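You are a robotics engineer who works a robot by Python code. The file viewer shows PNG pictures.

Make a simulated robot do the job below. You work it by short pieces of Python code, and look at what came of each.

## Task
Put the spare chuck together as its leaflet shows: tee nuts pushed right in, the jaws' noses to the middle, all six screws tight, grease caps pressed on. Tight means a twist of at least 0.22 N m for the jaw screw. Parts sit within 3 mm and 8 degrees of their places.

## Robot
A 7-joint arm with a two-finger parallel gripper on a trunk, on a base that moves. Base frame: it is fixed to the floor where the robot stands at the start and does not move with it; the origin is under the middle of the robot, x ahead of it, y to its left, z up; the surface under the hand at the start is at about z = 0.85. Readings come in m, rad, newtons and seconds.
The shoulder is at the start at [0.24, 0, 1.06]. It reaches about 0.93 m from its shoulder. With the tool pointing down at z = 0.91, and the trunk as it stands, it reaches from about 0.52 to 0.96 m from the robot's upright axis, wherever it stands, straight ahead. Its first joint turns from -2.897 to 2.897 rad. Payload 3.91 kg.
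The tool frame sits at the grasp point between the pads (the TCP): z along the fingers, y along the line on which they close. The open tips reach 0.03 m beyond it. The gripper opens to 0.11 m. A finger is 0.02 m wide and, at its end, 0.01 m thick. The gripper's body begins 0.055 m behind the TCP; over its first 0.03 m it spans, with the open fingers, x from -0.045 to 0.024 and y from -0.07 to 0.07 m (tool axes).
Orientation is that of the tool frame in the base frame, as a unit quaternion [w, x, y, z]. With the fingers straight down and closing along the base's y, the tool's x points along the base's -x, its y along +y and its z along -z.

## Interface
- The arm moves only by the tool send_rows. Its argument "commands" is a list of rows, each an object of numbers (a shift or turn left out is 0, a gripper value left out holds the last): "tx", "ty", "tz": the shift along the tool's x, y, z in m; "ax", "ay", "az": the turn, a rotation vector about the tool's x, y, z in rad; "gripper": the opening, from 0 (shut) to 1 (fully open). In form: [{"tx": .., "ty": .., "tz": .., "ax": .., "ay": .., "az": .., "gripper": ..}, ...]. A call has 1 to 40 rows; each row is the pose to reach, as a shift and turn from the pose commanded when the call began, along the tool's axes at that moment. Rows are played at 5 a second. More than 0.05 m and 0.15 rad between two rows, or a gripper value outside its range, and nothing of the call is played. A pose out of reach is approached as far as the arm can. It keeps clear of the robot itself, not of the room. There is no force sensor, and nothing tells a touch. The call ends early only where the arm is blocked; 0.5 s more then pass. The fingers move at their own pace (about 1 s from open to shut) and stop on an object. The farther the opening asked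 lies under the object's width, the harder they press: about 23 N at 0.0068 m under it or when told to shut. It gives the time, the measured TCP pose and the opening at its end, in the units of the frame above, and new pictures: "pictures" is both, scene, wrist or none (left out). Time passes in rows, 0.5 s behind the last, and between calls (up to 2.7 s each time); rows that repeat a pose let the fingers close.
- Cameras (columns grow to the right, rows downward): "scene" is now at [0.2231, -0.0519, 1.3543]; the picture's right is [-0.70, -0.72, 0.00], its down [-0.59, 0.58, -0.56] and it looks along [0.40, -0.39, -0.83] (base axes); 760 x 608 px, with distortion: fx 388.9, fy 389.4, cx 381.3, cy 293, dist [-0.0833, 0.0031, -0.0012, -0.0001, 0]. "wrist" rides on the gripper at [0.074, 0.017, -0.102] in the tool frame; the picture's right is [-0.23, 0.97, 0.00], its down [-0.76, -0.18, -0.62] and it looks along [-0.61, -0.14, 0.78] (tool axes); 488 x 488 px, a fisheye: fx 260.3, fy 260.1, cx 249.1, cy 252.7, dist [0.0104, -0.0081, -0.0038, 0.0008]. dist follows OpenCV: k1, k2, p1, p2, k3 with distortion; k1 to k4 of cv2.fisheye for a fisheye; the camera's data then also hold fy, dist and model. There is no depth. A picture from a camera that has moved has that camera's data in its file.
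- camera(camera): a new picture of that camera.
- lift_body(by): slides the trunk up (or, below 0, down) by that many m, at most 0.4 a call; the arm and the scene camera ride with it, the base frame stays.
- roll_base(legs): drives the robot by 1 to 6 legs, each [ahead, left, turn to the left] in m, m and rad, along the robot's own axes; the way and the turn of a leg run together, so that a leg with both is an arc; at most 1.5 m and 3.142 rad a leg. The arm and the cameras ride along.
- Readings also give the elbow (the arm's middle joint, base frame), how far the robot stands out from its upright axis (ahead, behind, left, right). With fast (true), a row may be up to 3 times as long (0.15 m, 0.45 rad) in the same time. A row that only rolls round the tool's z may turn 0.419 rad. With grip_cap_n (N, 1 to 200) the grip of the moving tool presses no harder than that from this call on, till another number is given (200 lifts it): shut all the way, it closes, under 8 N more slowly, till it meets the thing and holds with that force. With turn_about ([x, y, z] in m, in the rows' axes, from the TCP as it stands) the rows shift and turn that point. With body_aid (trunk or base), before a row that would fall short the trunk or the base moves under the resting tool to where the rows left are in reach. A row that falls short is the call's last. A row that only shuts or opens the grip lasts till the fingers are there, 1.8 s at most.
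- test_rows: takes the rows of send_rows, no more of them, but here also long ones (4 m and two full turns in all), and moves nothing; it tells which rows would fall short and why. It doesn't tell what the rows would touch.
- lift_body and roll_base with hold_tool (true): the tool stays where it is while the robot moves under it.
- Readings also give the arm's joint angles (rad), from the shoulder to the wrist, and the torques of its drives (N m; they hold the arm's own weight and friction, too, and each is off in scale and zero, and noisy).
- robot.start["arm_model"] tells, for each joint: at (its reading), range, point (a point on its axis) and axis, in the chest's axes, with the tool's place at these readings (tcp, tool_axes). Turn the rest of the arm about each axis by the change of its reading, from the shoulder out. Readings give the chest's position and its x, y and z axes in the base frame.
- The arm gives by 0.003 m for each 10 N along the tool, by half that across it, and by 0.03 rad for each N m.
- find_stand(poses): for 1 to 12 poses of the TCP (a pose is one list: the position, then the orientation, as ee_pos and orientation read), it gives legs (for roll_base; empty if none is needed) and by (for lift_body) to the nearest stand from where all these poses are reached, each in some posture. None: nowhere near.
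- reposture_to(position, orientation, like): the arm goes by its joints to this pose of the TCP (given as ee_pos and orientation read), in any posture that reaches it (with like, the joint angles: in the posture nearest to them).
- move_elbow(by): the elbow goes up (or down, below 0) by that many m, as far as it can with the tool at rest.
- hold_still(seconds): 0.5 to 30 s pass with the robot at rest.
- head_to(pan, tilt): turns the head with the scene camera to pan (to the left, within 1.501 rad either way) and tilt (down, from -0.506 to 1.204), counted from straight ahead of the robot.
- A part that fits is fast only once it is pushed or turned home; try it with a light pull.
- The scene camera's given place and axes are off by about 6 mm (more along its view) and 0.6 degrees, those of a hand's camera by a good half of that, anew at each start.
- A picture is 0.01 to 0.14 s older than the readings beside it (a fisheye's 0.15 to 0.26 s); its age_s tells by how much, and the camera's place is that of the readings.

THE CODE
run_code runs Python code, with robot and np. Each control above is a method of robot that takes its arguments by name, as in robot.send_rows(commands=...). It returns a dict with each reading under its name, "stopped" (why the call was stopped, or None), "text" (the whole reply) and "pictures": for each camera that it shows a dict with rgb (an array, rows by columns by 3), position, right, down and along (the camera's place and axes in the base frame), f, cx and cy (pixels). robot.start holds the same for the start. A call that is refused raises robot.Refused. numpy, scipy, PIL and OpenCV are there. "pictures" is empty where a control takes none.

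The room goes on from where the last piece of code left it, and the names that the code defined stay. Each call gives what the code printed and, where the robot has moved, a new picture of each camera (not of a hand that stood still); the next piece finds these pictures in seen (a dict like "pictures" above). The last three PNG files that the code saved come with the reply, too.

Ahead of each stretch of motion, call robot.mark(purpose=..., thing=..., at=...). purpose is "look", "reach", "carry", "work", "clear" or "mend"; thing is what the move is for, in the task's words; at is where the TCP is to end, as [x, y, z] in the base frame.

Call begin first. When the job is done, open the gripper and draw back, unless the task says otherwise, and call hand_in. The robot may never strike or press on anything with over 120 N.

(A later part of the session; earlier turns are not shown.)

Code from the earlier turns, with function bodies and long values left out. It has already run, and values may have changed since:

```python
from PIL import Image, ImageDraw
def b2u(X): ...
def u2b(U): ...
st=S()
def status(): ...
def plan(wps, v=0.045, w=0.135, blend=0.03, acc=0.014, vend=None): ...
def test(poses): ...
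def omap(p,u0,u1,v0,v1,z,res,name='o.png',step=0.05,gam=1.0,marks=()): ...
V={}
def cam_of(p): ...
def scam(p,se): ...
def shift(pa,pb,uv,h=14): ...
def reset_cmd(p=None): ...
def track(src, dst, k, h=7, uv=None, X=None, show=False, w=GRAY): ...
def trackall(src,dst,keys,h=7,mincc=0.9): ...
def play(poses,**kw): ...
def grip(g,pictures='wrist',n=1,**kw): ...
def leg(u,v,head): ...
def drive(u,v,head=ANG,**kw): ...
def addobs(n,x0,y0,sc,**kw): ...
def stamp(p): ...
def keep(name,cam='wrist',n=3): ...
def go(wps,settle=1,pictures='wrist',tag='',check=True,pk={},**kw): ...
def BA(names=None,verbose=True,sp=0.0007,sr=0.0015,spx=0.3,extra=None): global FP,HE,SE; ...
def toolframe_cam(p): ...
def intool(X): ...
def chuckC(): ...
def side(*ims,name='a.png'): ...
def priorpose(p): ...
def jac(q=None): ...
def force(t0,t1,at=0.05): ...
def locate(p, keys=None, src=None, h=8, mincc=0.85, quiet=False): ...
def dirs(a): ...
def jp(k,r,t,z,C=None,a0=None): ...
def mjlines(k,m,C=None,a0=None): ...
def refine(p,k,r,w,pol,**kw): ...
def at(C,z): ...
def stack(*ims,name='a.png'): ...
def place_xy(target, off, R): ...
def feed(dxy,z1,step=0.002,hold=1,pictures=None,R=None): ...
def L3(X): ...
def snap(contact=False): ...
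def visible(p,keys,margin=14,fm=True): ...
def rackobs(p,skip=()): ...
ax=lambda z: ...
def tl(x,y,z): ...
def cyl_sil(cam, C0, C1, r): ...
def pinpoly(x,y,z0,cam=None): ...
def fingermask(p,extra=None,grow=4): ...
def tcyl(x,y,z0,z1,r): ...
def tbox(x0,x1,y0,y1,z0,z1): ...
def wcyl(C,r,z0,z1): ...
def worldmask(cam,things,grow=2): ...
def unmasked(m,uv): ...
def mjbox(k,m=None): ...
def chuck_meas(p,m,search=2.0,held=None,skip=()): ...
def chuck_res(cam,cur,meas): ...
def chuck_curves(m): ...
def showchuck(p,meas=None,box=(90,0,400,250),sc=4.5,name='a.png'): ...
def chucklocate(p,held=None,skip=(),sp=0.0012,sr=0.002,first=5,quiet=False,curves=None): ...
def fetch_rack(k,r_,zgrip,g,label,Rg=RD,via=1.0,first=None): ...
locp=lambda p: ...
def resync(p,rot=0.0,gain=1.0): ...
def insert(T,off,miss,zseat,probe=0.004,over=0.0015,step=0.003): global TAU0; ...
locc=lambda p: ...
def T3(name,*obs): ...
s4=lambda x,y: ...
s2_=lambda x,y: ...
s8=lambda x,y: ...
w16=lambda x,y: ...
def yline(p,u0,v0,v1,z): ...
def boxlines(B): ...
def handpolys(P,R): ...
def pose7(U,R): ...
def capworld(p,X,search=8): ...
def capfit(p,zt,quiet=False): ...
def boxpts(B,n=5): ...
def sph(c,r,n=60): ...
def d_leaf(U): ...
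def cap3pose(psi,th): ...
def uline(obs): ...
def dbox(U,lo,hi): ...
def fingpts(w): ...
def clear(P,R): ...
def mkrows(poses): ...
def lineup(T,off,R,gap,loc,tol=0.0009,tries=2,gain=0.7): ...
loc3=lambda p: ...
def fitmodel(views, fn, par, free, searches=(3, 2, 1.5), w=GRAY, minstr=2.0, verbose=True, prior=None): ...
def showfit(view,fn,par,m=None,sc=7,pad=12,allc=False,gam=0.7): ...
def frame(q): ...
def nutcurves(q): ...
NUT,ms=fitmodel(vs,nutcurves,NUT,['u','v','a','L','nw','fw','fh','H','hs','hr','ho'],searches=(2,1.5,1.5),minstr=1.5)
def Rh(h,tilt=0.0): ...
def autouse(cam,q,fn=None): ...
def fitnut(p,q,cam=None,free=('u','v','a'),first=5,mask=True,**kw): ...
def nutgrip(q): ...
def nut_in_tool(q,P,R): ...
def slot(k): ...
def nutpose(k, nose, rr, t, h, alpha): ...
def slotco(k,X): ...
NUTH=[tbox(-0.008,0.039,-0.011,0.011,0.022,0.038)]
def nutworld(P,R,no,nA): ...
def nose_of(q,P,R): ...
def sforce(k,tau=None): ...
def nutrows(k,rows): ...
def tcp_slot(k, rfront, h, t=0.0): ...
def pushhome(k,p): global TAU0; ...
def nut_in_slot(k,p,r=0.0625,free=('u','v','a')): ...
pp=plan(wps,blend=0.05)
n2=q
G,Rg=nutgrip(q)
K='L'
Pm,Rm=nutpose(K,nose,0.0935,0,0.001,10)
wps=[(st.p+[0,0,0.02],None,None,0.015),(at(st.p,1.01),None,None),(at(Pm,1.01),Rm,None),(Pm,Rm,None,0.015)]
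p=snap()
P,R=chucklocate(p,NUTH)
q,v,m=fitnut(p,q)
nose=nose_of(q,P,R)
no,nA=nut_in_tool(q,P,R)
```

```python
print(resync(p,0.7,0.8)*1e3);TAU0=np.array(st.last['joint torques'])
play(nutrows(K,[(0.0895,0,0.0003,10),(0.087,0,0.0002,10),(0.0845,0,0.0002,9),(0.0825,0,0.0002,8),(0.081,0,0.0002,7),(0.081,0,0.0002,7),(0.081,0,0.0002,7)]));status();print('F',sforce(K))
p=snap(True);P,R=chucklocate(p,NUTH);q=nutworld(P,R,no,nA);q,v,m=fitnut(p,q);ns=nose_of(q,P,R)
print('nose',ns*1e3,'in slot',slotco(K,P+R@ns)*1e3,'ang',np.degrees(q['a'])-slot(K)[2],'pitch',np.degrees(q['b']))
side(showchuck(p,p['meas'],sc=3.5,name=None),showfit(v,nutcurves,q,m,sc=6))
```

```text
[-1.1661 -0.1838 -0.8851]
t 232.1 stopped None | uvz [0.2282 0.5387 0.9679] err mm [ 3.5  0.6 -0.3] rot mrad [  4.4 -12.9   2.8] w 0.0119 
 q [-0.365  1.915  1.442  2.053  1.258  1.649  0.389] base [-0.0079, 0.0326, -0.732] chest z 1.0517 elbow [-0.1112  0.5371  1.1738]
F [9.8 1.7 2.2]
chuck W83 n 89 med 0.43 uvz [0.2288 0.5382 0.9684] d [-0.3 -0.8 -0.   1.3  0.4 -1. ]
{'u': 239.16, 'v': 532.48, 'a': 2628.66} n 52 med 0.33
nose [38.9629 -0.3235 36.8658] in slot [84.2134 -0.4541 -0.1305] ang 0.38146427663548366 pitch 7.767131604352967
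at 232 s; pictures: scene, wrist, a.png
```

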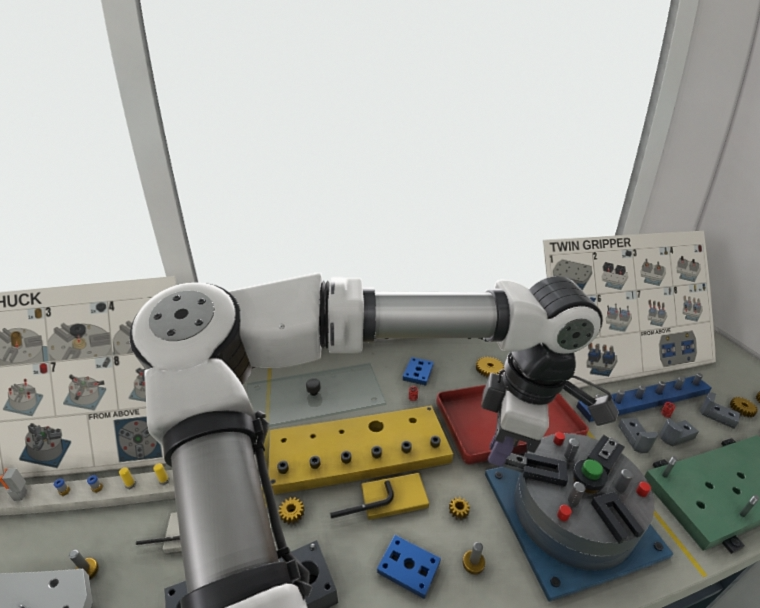

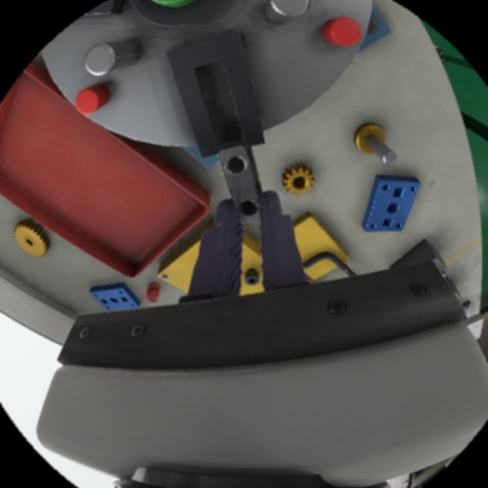

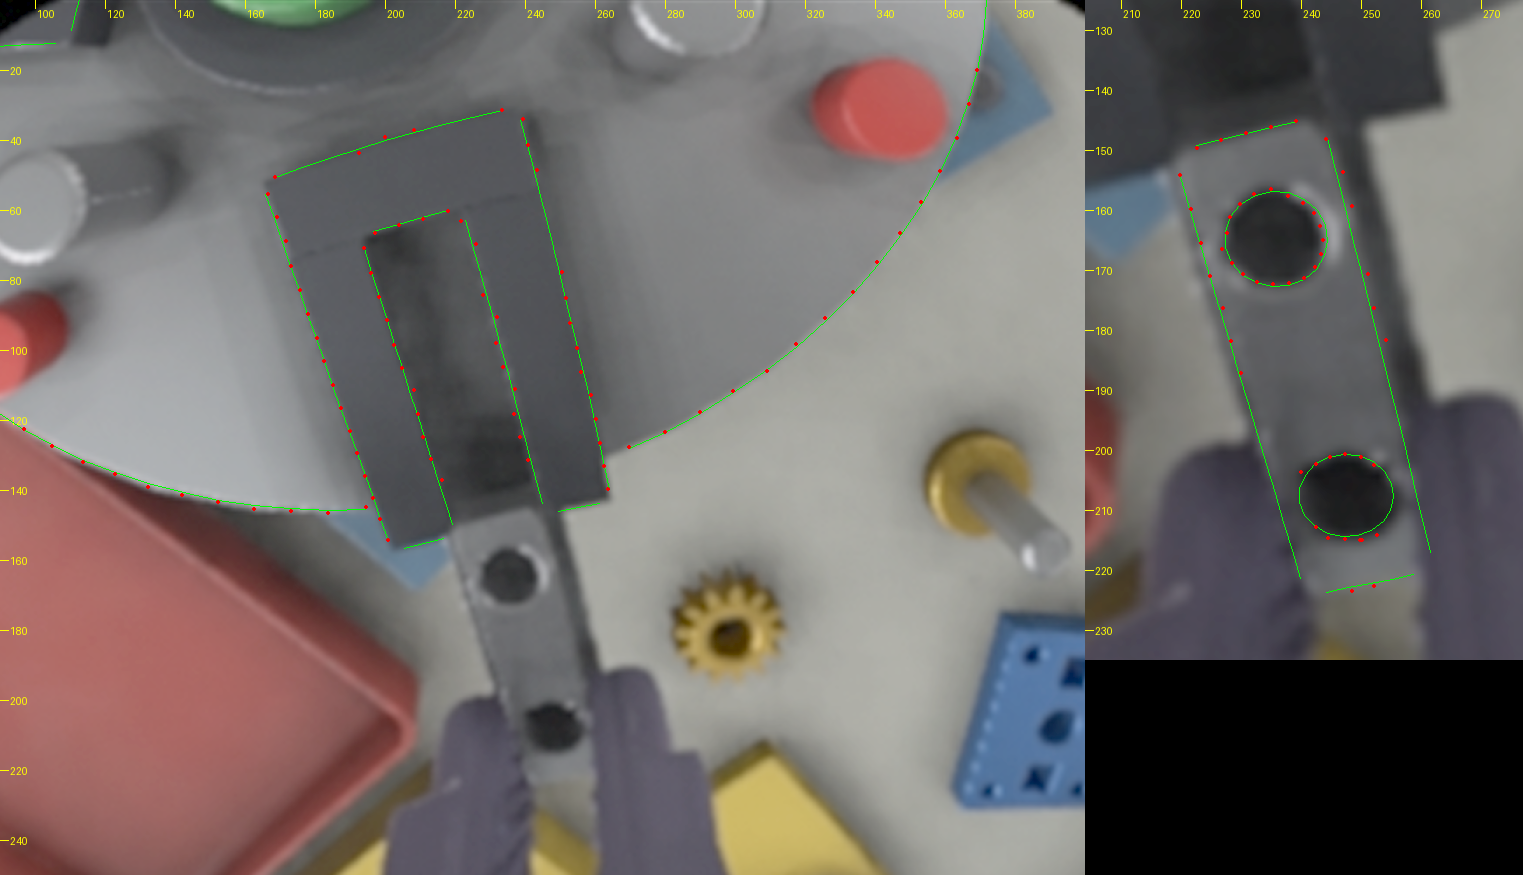

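```python
robot.mark(purpose="mend",thing="tee nut",at=L3(nutpose(K,nose,0.081,0,0.001,7)[0]))
play(nutrows(K,[(0.0845,0.0002,0.0006,8),(0.0855,0.0002,0.0011,8),(0.0855,0.0002,0.0012,8),(0.0835,0.0002,0.0012,8),(0.0815,0.0002,0.0011,7),(0.081,0.0002,0.0011,7),(0.081,0.0002,0.0011,7),(0.081,0.0002,0.0011,7)]));status();print('F',sforce(K))
def nutcheck(K):
    global p,P,R,q,v,m
    p=snap(True);P,R=chucklocate(p,NUTH);q=nutworld(P,R,no,nA);q,v,m=fitnut(p,q);ns=nose_of(q,P,R)
    print('nose',ns*1e3,'in slot',slotco(K,P+R@ns)*1e3,'ang',np.degrees(q['a'])-slot(K)[2],'pitch',np.degrees(q['b']))
    side(showchuck(p,p['meas'],sc=3.5,name=None),showfit(v,nutcurves,q,m,sc=6))
nutcheck(K)
```

```text
t 233.8 stopped None | uvz [0.2315 0.5356 0.9708] err mm [-1.1  0.   1.7] rot mrad [-0.9 -3.7 -1.2] w 0.0119 
 q [-0.363  1.913  1.438  2.051  1.255  1.644  0.389] base [-0.0079, 0.0326, -0.732] chest z 1.0516 elbow [-0.1112  0.5371  1.1738]
F [ 3.2  1.7 -1.1]
chuck W84 n 72 med 0.44 uvz [0.2317 0.5365 0.9695] d [-0.1 -0.7 -0.7  1.7  0.2 -1.5]
{'u': 242.49, 'v': 530.68, 'a': 2620.69} n 51 med 0.31
nose [38.968  -0.3914 36.8655] in slot [80.4022 -0.3795  1.3651] ang -0.0750154744900442 pitch 7.185491083097479
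at 234 s; pictures: scene, wrist, a.png
```

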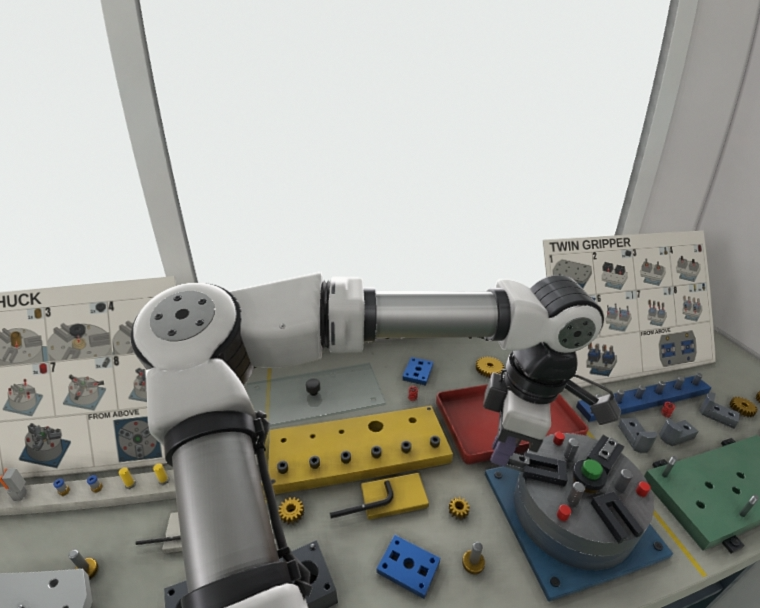

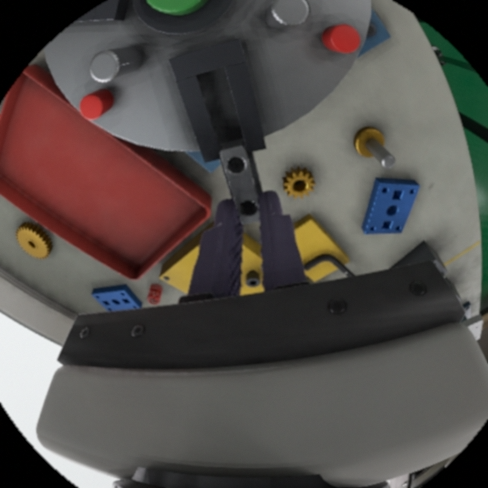

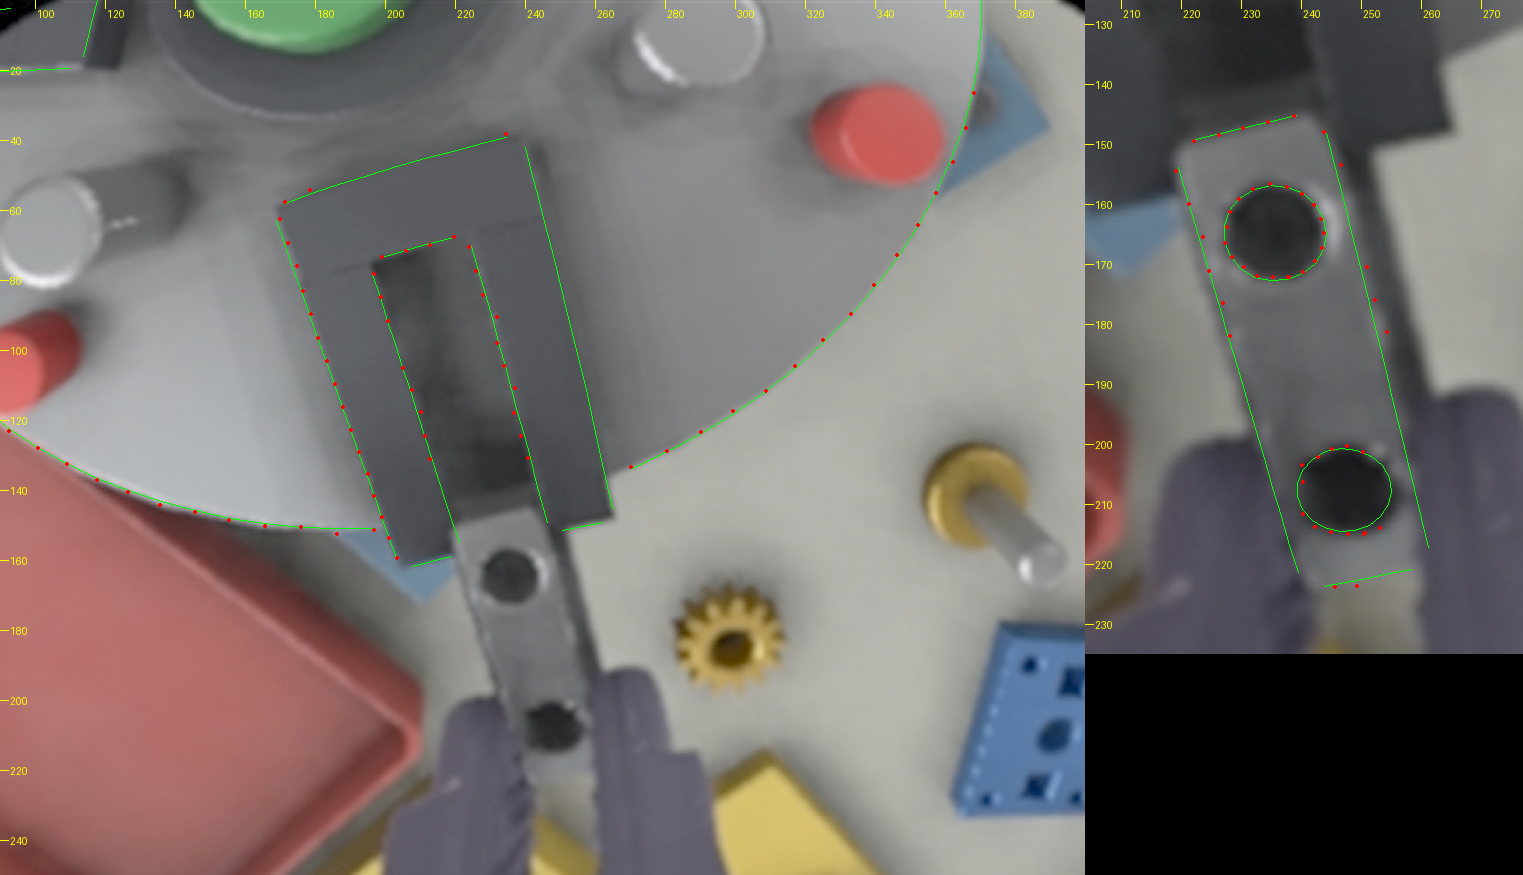

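```python
robot.mark(purpose="carry",thing="tee nut",at=L3(nutpose(K,nose,0.0585,0,0,0)[0]))
play(nutrows(K,[(0.080,0.0003,0.0006,4.5),(0.0785,0.0003,0.0004,2),(0.076,0.0003,0.0003,0.3),(0.072,0.0003,0.0003,0),(0.067,0.0003,0.0003,0),(0.062,0.0003,0.0003,0),(0.0595,0.0003,0.0003,0),(0.0595,0.0003,0.0003,0),(0.0595,0.0003,0.0003,0)]));status();print('F',sforce(K))
nutcheck(K)
```

```text
t 235.7 stopped None | uvz [0.2453 0.5272 0.9652] err mm [-0.6  0.5  1.3] rot mrad [-2.3  1.7 -3.7] w 0.0119 
 q [-0.38   1.855  1.41   2.059  1.246  1.573  0.391] base [-0.008, 0.0326, -0.732] chest z 1.0517 elbow [-0.1162  0.5412  1.1542]
F [0.8 0.1 1.8]
chuck W85 n 83 med 0.33 uvz [0.2464 0.528  0.9652] d [-0.1 -1.  -0.1  1.6  0.7 -1. ]
{'u': 261.37, 'v': 519.87, 'a': 2620.19} n 50 med 0.24
nose [38.9768 -0.5314 36.8691] in slot [58.4758 -0.3551  1.7157] ang -0.10404181200053131 pitch -0.14092887409495508
at 236 s; pictures: scene, wrist, a.png
```

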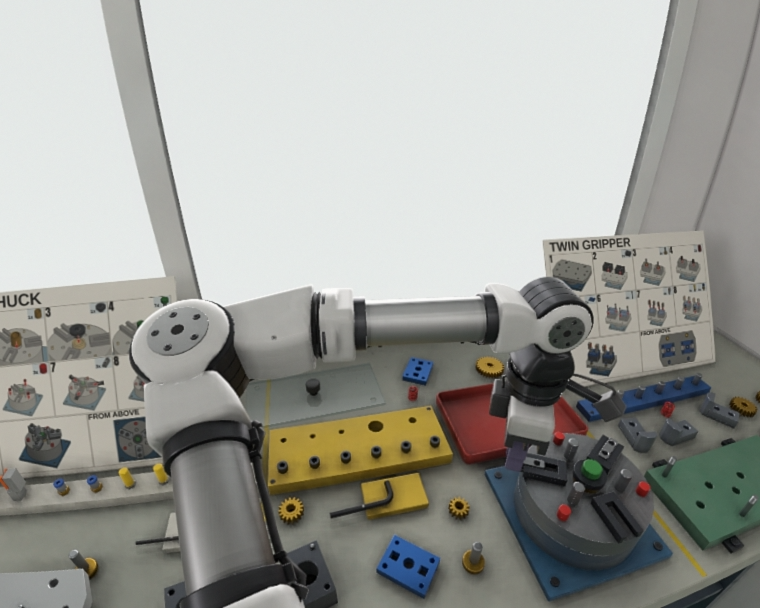

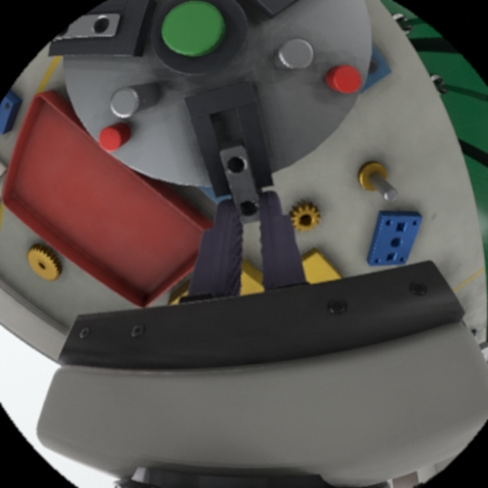

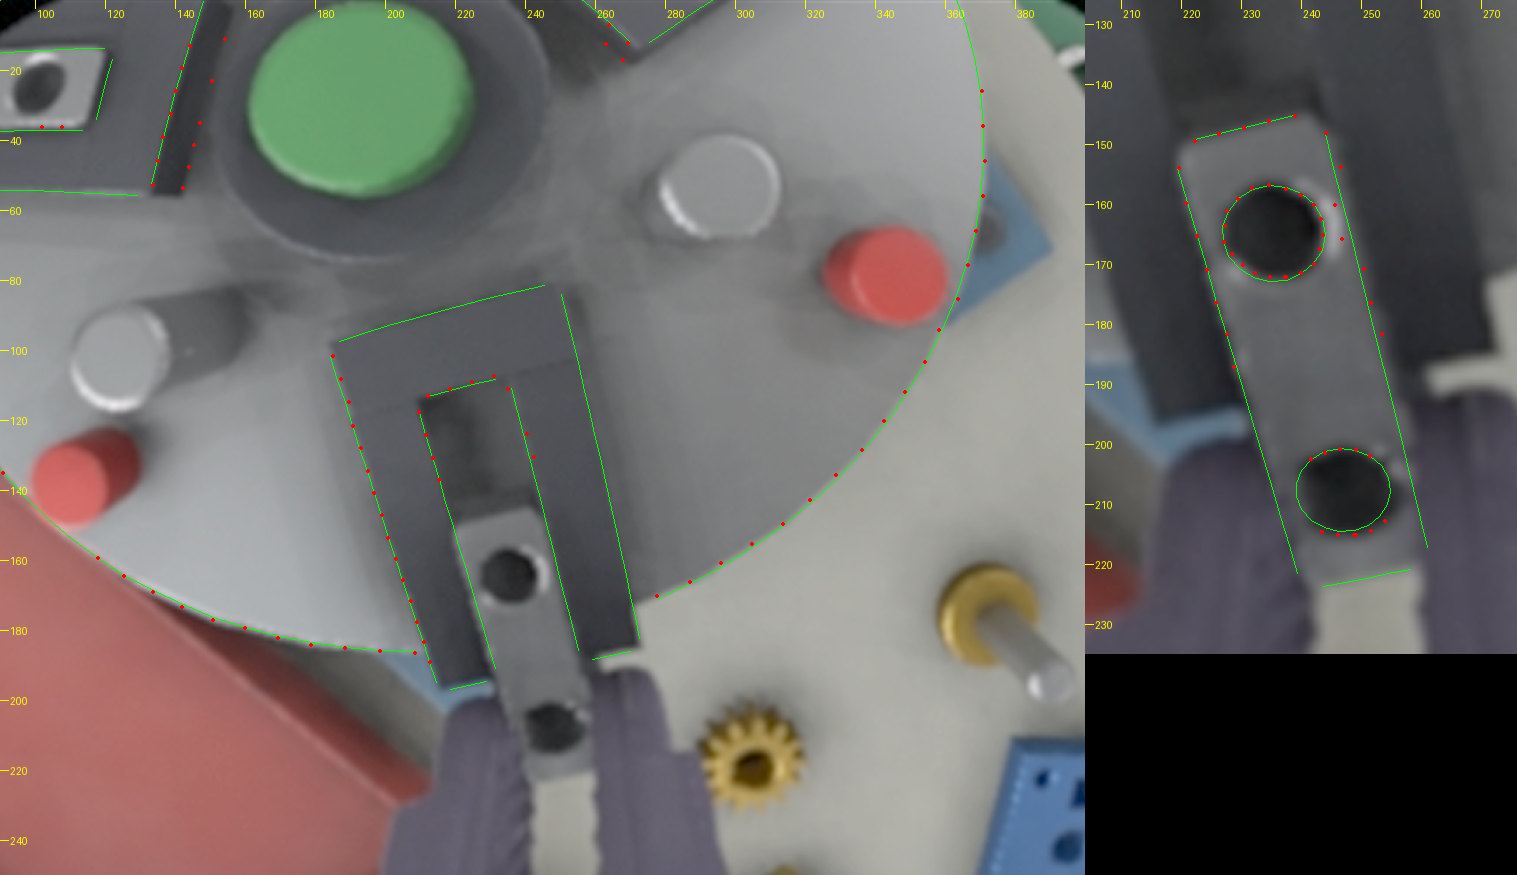

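```python
def pushhome(k,p):
    global TAU0
    resync(p,0.5,1.0);robot.mark(purpose="work",thing="tee nut",at=L3(tcp_slot(k,0.0846,0.006)[0]))
    play([(st.p,st.R,0.19)],pictures=None)
    play([(*tcp_slot(k,0.094,0.008),0.19),(*tcp_slot(k,0.1065,0.0075),0.19),(*tcp_slot(k,0.107,0.007),0.0),(*tcp_slot(k,0.107,0.007),0.0)],pictures=None);TAU0=np.array(st.last['joint torques']);print('  w',st.w)
    play([(*tcp_slot(k,x,0.0065),0.0) for x in (0.102,0.095,0.089,0.085,0.0825,0.081,0.080,0.080,0.080,0.080)])
    p=snap(True);P,R=chucklocate(p,[tbox(0.0,0.058,-0.007,0.007,0.02,0.026)]);print('  finger front',slotco(k,P+R@[0.0106,0,0.03])*1e3,'F',sforce(k));return p
p=pushhome(K,p);q,v,m=nut_in_slot(K,p)
side(showchuck(p,p['meas'],sc=3.5,name=None),showfit(v,nutcurves,q,m,sc=6))
```

```text
w 0.0
chuck W86 n 101 med 0.34 uvz [0.2499 0.5258 0.9628] d [-0.7 -0.5  0.7  2.   1.9  1. ]
  finger front [82.8735  0.0996  6.0555] F [6.4 1.9 0.5]
  nut centre in slot L [62.7076 -0.6416  0.    ] angle -0.69 n 60
at 240 s; pictures: scene, wrist, a.png
```

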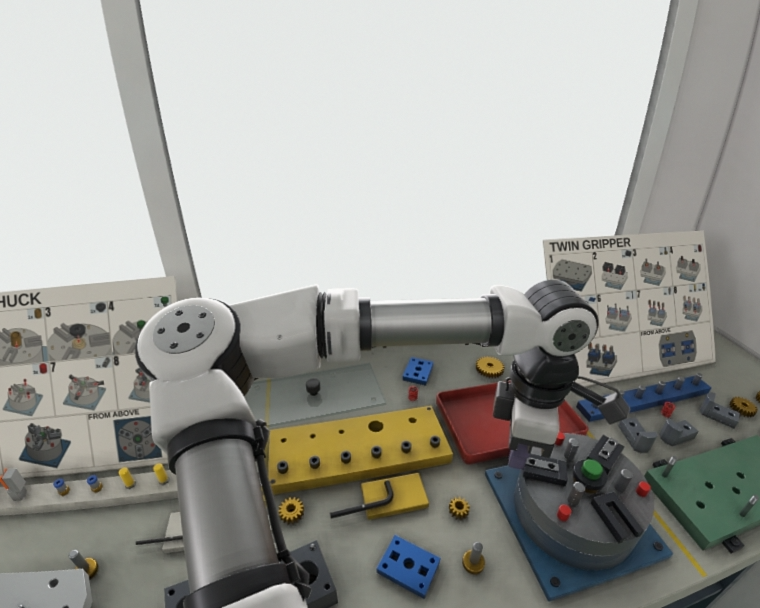

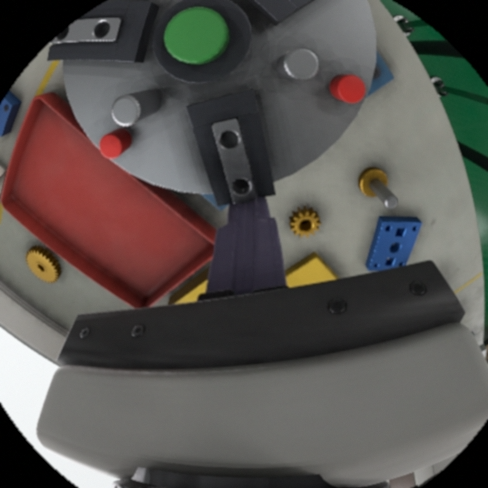

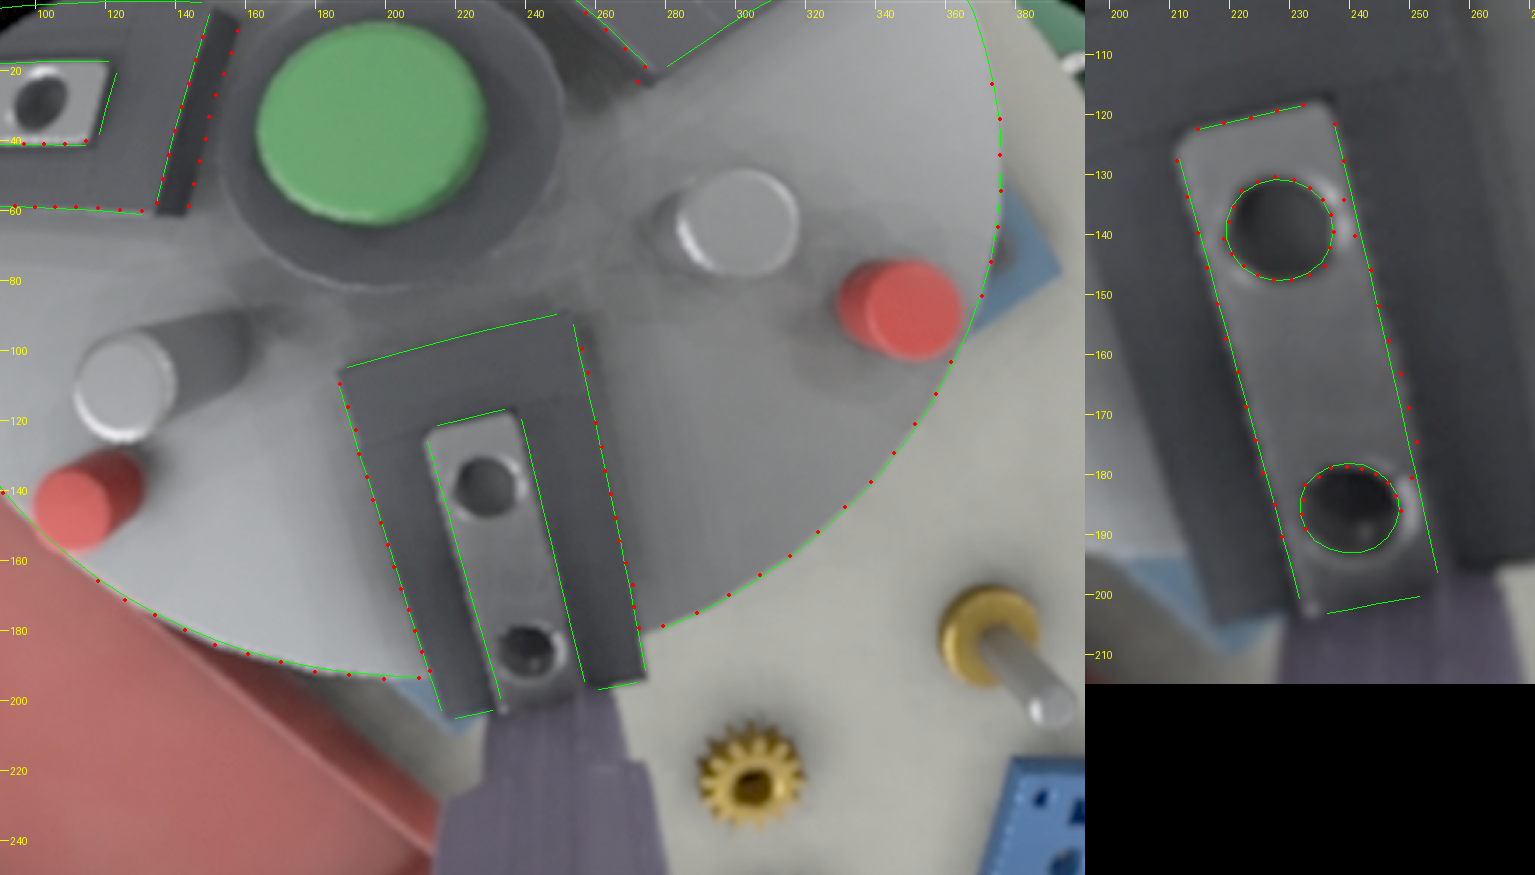

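```python
best=[]
for k,pv in V.items():
    if k[0]=='W' and 'tp' in pv:
        U=b2u(pv['tp']);
        if U[0]<-0.35: best.append(k);print(k,U)
ims=[]
for k in best[:4]:
    c=dict(cam_of(V[k]));c['rgb']=V[k]['rgb'];ims.append(omap(c,-0.72,-0.42,0.33,0.63,0.86,0.0008,None))
side(*ims)
```

```text
W1 [-0.4716  0.5252  1.0324]
W2 [-0.4657  0.518   0.9537]
W2b [-0.4657  0.518   0.9537]
W3 [-0.4657  0.518   0.9537]
W4 [-0.5124  0.5453  0.9281]
W5 [-0.518   0.5493  0.9014]
W6 [-0.4406  0.4911  1.0406]
W59 [-0.616   0.3905  0.9096]
W60 [-0.6192  0.3856  0.8843]
at 240 s; pictures: a.png
```

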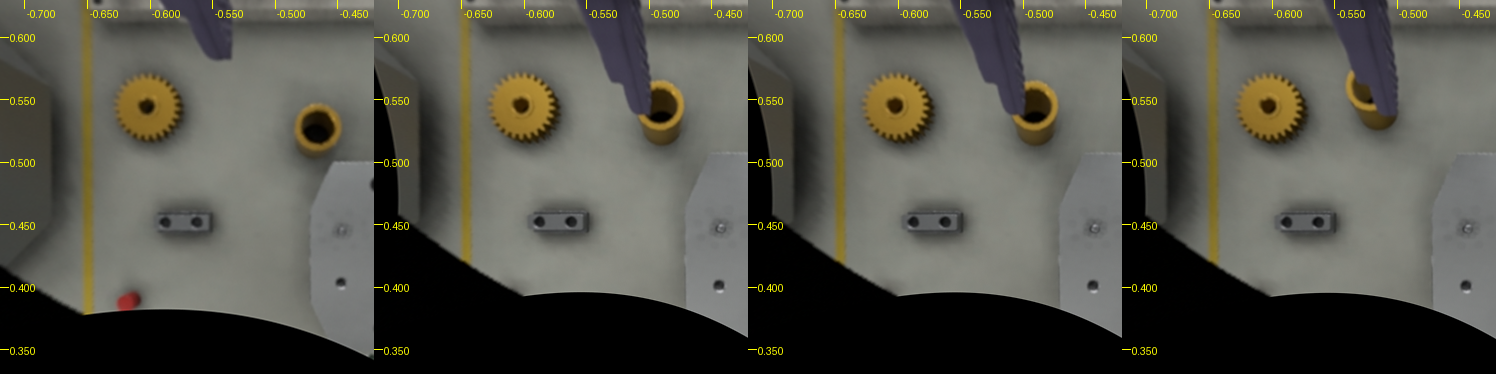

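```python
n1=dict(NUT,a=np.pi+NUT['a']);G,Rg=nutgrip(n1);print(b2u(G))
robot.mark(purpose="reach",thing="tee nut",at=L3(G))
Pb=tcp_slot('L',0.096,0.010)[0]
wps=[(Pb,st.R,0.0,0.012),(at(Pb,1.01),st.R,0.22),(at(G,1.01),Rg,0.22),(at(G,0.912),Rg,0.22,0.03)]
go(wps,settle=3,blend=0.05);status()
p=snap();P,R=priorpose(p);p['pose']=(P-[0,0,0.0007],R)
q,v,m=fitnut(p,n1);print(q['u']-n1['u'],q['v']-n1['v'],np.degrees(q['a']))
side(showfit(v,nutcurves,q,m,sc=6),Image.fromarray(p['rgb']).resize((732,732)))
```

```text
[-0.5895  0.4522  0.8867]
t 246.2 stopped None | uvz [-0.5906  0.4507  0.9133] err mm [-0.4  1.8  1.3] rot mrad [ 2.6 -1.  -1.2] w 0.0239 
 q [-1.808  1.653  1.504  1.271  1.515  1.656  2.101] base [-0.008, 0.0326, -0.732] chest z 1.0534 elbow [-0.3796  0.1614  1.0862]
{'u': -574.36, 'v': 451.64, 'a': 3149.43} n 69 med 0.23
-0.0003297228691685472 -0.0006071782594040953 180.44887048672294
at 246 s; pictures: scene, wrist, a.png
```

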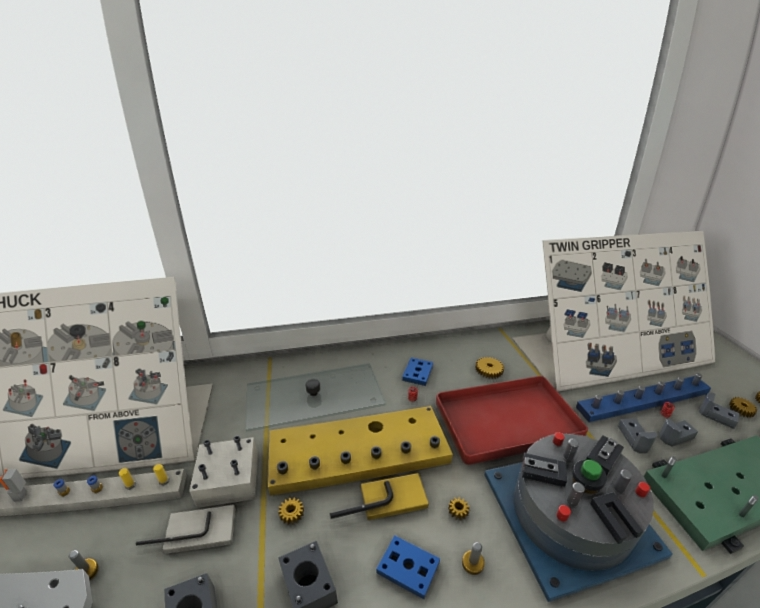

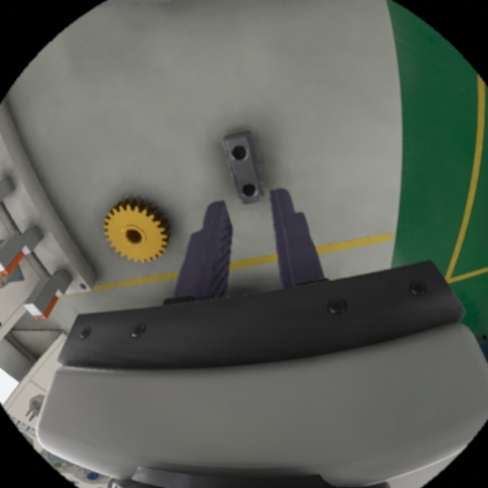

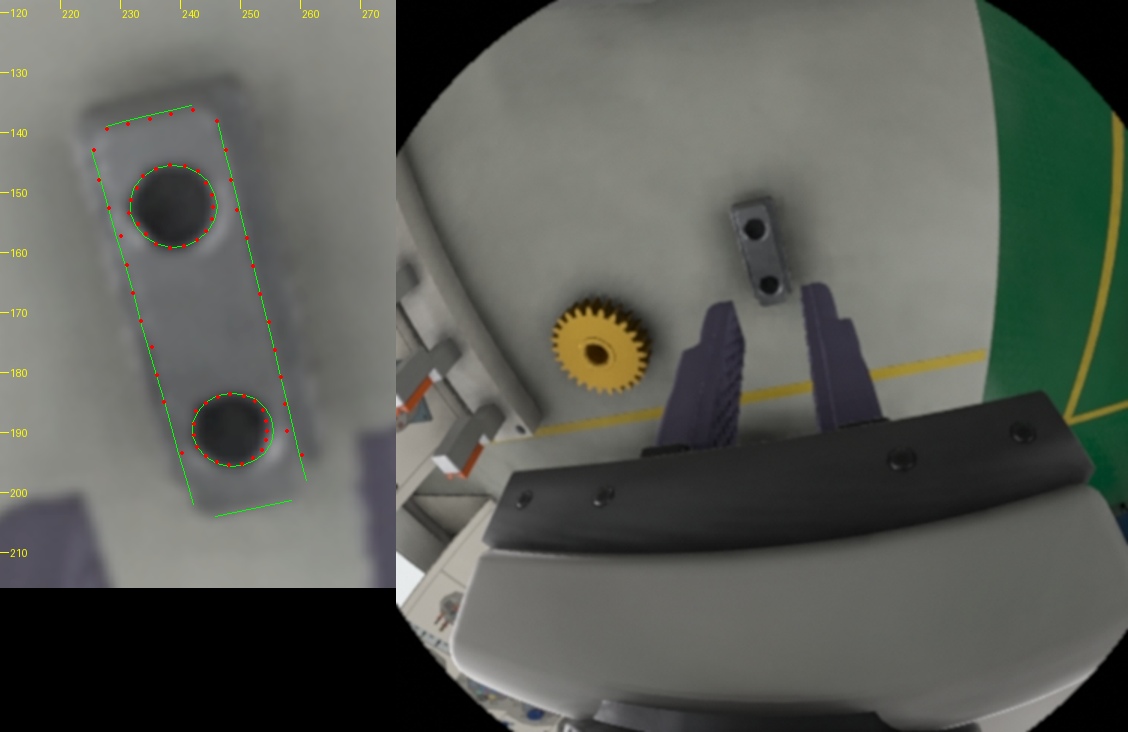

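```python
n1=q;print(resync(p,0.7)*1e3);G,Rg=nutgrip(q)
go([(at(G,0.900),Rg,0.22,0.008),(G,Rg,0.22,0.008)],settle=0,acc=0.008,pictures=None,check=False)
grip(0.0,n=2);print(st.w)
p=snap();P,R=priorpose(p);p['pose']=(P-[0,0,0.0007],R);P,R=p['pose']
q,v,m=fitnut(p,n1);no,nA=nut_in_tool(q,P,R);nose=nose_of(q,P,R);print(no*1e3,nose*1e3,nA)
K='N';resync(p,0.5)
Pm,Rm=nutpose(K,nose,0.0925,0,0.0012,10);print(b2u(Pm))
wps=[(st.p+[0,0,0.02],None,None,0.015),(at(st.p,1.01),None,None),(u2b([-0.1,0.50,1.01]),Rh(205,0),None),(u2b([0.2,0.42,1.01]),Rh(255,6),None),(at(Pm,1.01),Rm,None),(Pm,Rm,None,0.015)]
pp=plan(wps,blend=0.08);print(len(pp),test(pp))
showfit(v,nutcurves,q,m,sc=6).save('a.png')
```

```text
[0.1441 0.8191 0.166 ]
0.0116
{'u': -574.57, 'v': 451.35, 'a': 3156.63} n 49 med 0.25
[15.0742  0.1497 36.6408] [37.0738  0.0324 36.5708] [[-1.      0.0053 -0.0032]
 [ 0.0053  1.     -0.0011]
 [ 0.0032 -0.0011 -1.    ]]
[0.3315 0.3569 0.9703]
30 every row is in reach
at 249 s; pictures: scene, wrist, a.png
```

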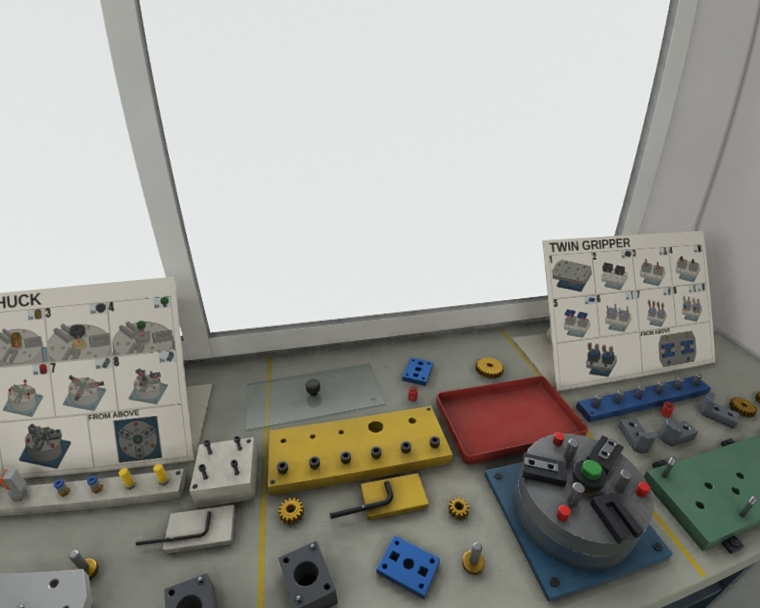

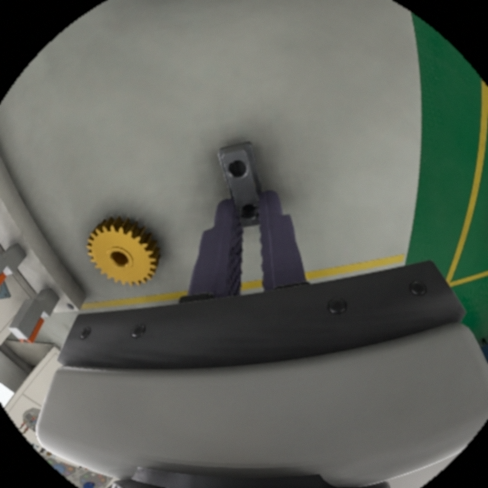

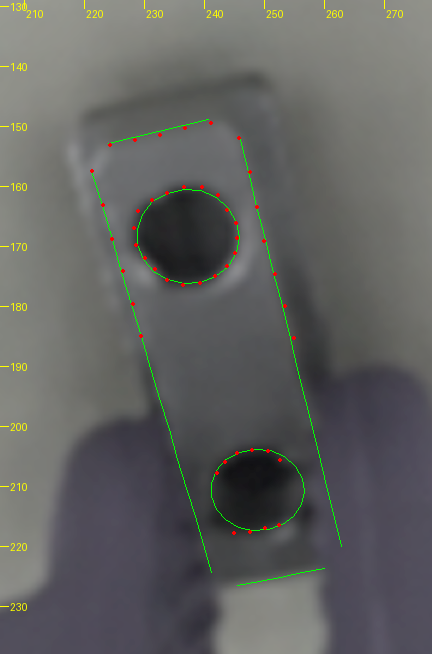

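```python
robot.mark(purpose="carry",thing="tee nut",at=L3(nutpose(K,nose,0.060,0,0,0)[0]))
play(pp+[pp[-1]]*3,pictures='wrist');status()
p=snap();P,R=chucklocate(p,NUTH);q=nutworld(P,R,no,nA);q,v,m=fitnut(p,q);nose=nose_of(q,P,R);no,nA=nut_in_tool(q,P,R)
print('nose',nose*1e3,'in slot',slotco(K,P+R@nose)*1e3,'ang',np.degrees(q['a'])-slot(K)[2],'pitch',np.degrees(q['b']));print(nA)
side(showchuck(p,p['meas'],sc=3.5,name=None),showfit(v,nutcurves,q,m,sc=6))
```

```text
t 255.3 stopped None | uvz [0.3316 0.3575 0.9713] err mm [ 0.4 -0.5  1. ] rot mrad [-2.  -0.4  2. ] w 0.0116 
 q [-0.021  1.869  1.398  2.121  1.082  1.466 -2.121] base [-0.008, 0.0326, -0.732] chest z 1.0545 elbow [0.008  0.5531 1.1652]
chuck W89 n 81 med 0.24 uvz [0.3314 0.3588 0.9713] d [ 1.7 -0.7  0.2  0.5 -0.6  0.5]
{'u': 331.45, 'v': 367.57, 'a': -1568.19} n 51 med 0.19
nose [37.3097  0.1547 36.5297] in slot [90.3178  0.0014  2.1764] ang -360.08011558907214 pitch 9.709062651418275
[[-1.     -0.0033 -0.0032]
 [-0.0033  1.      0.0004]
 [ 0.0032  0.0004 -1.    ]]
at 255 s; pictures: scene, wrist, a.png
```

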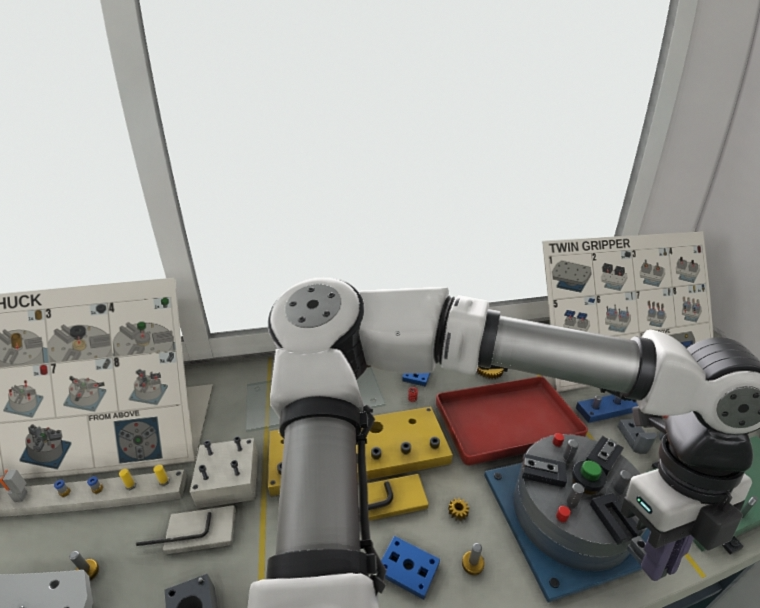

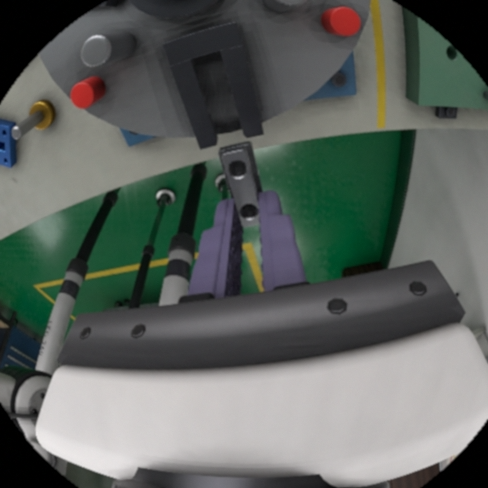

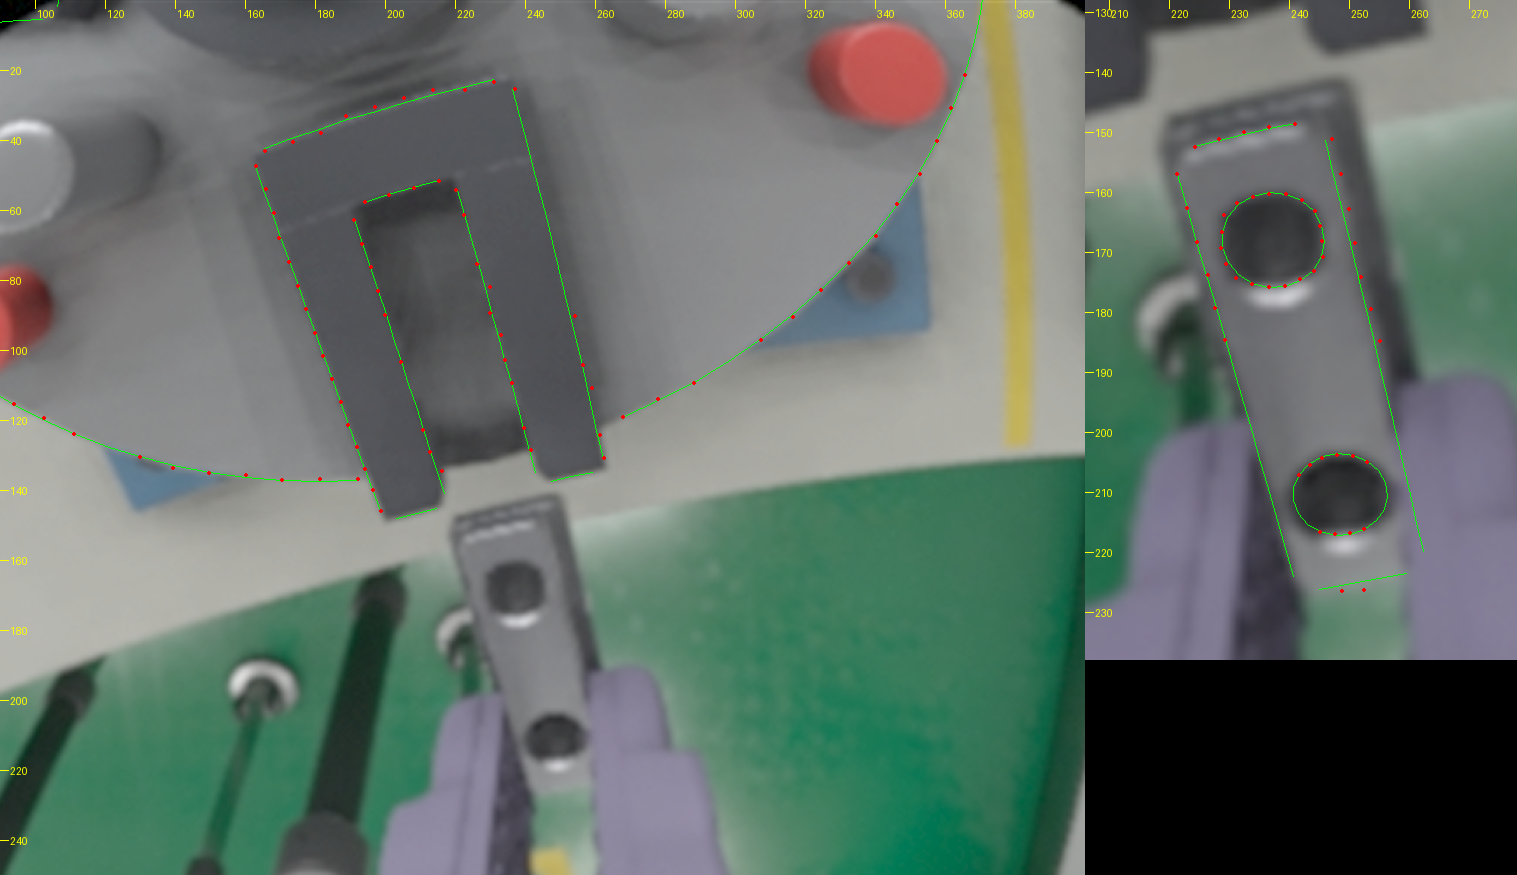

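```python
print(resync(p,0.7,0.8)*1e3);TAU0=np.array(st.last['joint torques'])
play(nutrows(K,[(0.088,0,0.0012,10),(0.0855,0,0.0012,9.5),(0.083,0,0.0012,8.5),(0.081,0,0.0011,7),(0.081,0,0.0011,7),(0.081,0,0.0011,7)]));status();print('F',sforce(K))
nutcheck(K)
```

```text
[ 1.1549 -0.9429  0.7353]
t 256.7 stopped None | uvz [0.3323 0.3639 0.9693] err mm [-2.3  0.7  0.7] rot mrad [-4.7 -2.6 -1.1] w 0.0116 
 q [-0.019  1.881  1.4    2.126  1.121  1.482 -2.128] base [-0.008, 0.0326, -0.732] chest z 1.0537 elbow [0.0086 0.5527 1.1668]
F [0.7 0.6 0. ]
chuck W90 n 72 med 0.26 uvz [0.3314 0.3657 0.969 ] d [ 1.3 -0.4  0.   1.1 -1.   1.7]
{'u': 331.54, 'v': 376.63, 'a': -1564.03} n 50 med 0.17
nose [37.3285  0.1323 36.5275] in slot [81.0887  0.0418  1.6665] ang -359.8416967411946 pitch 6.532876850143718
at 257 s; pictures: scene, wrist, a.png
```

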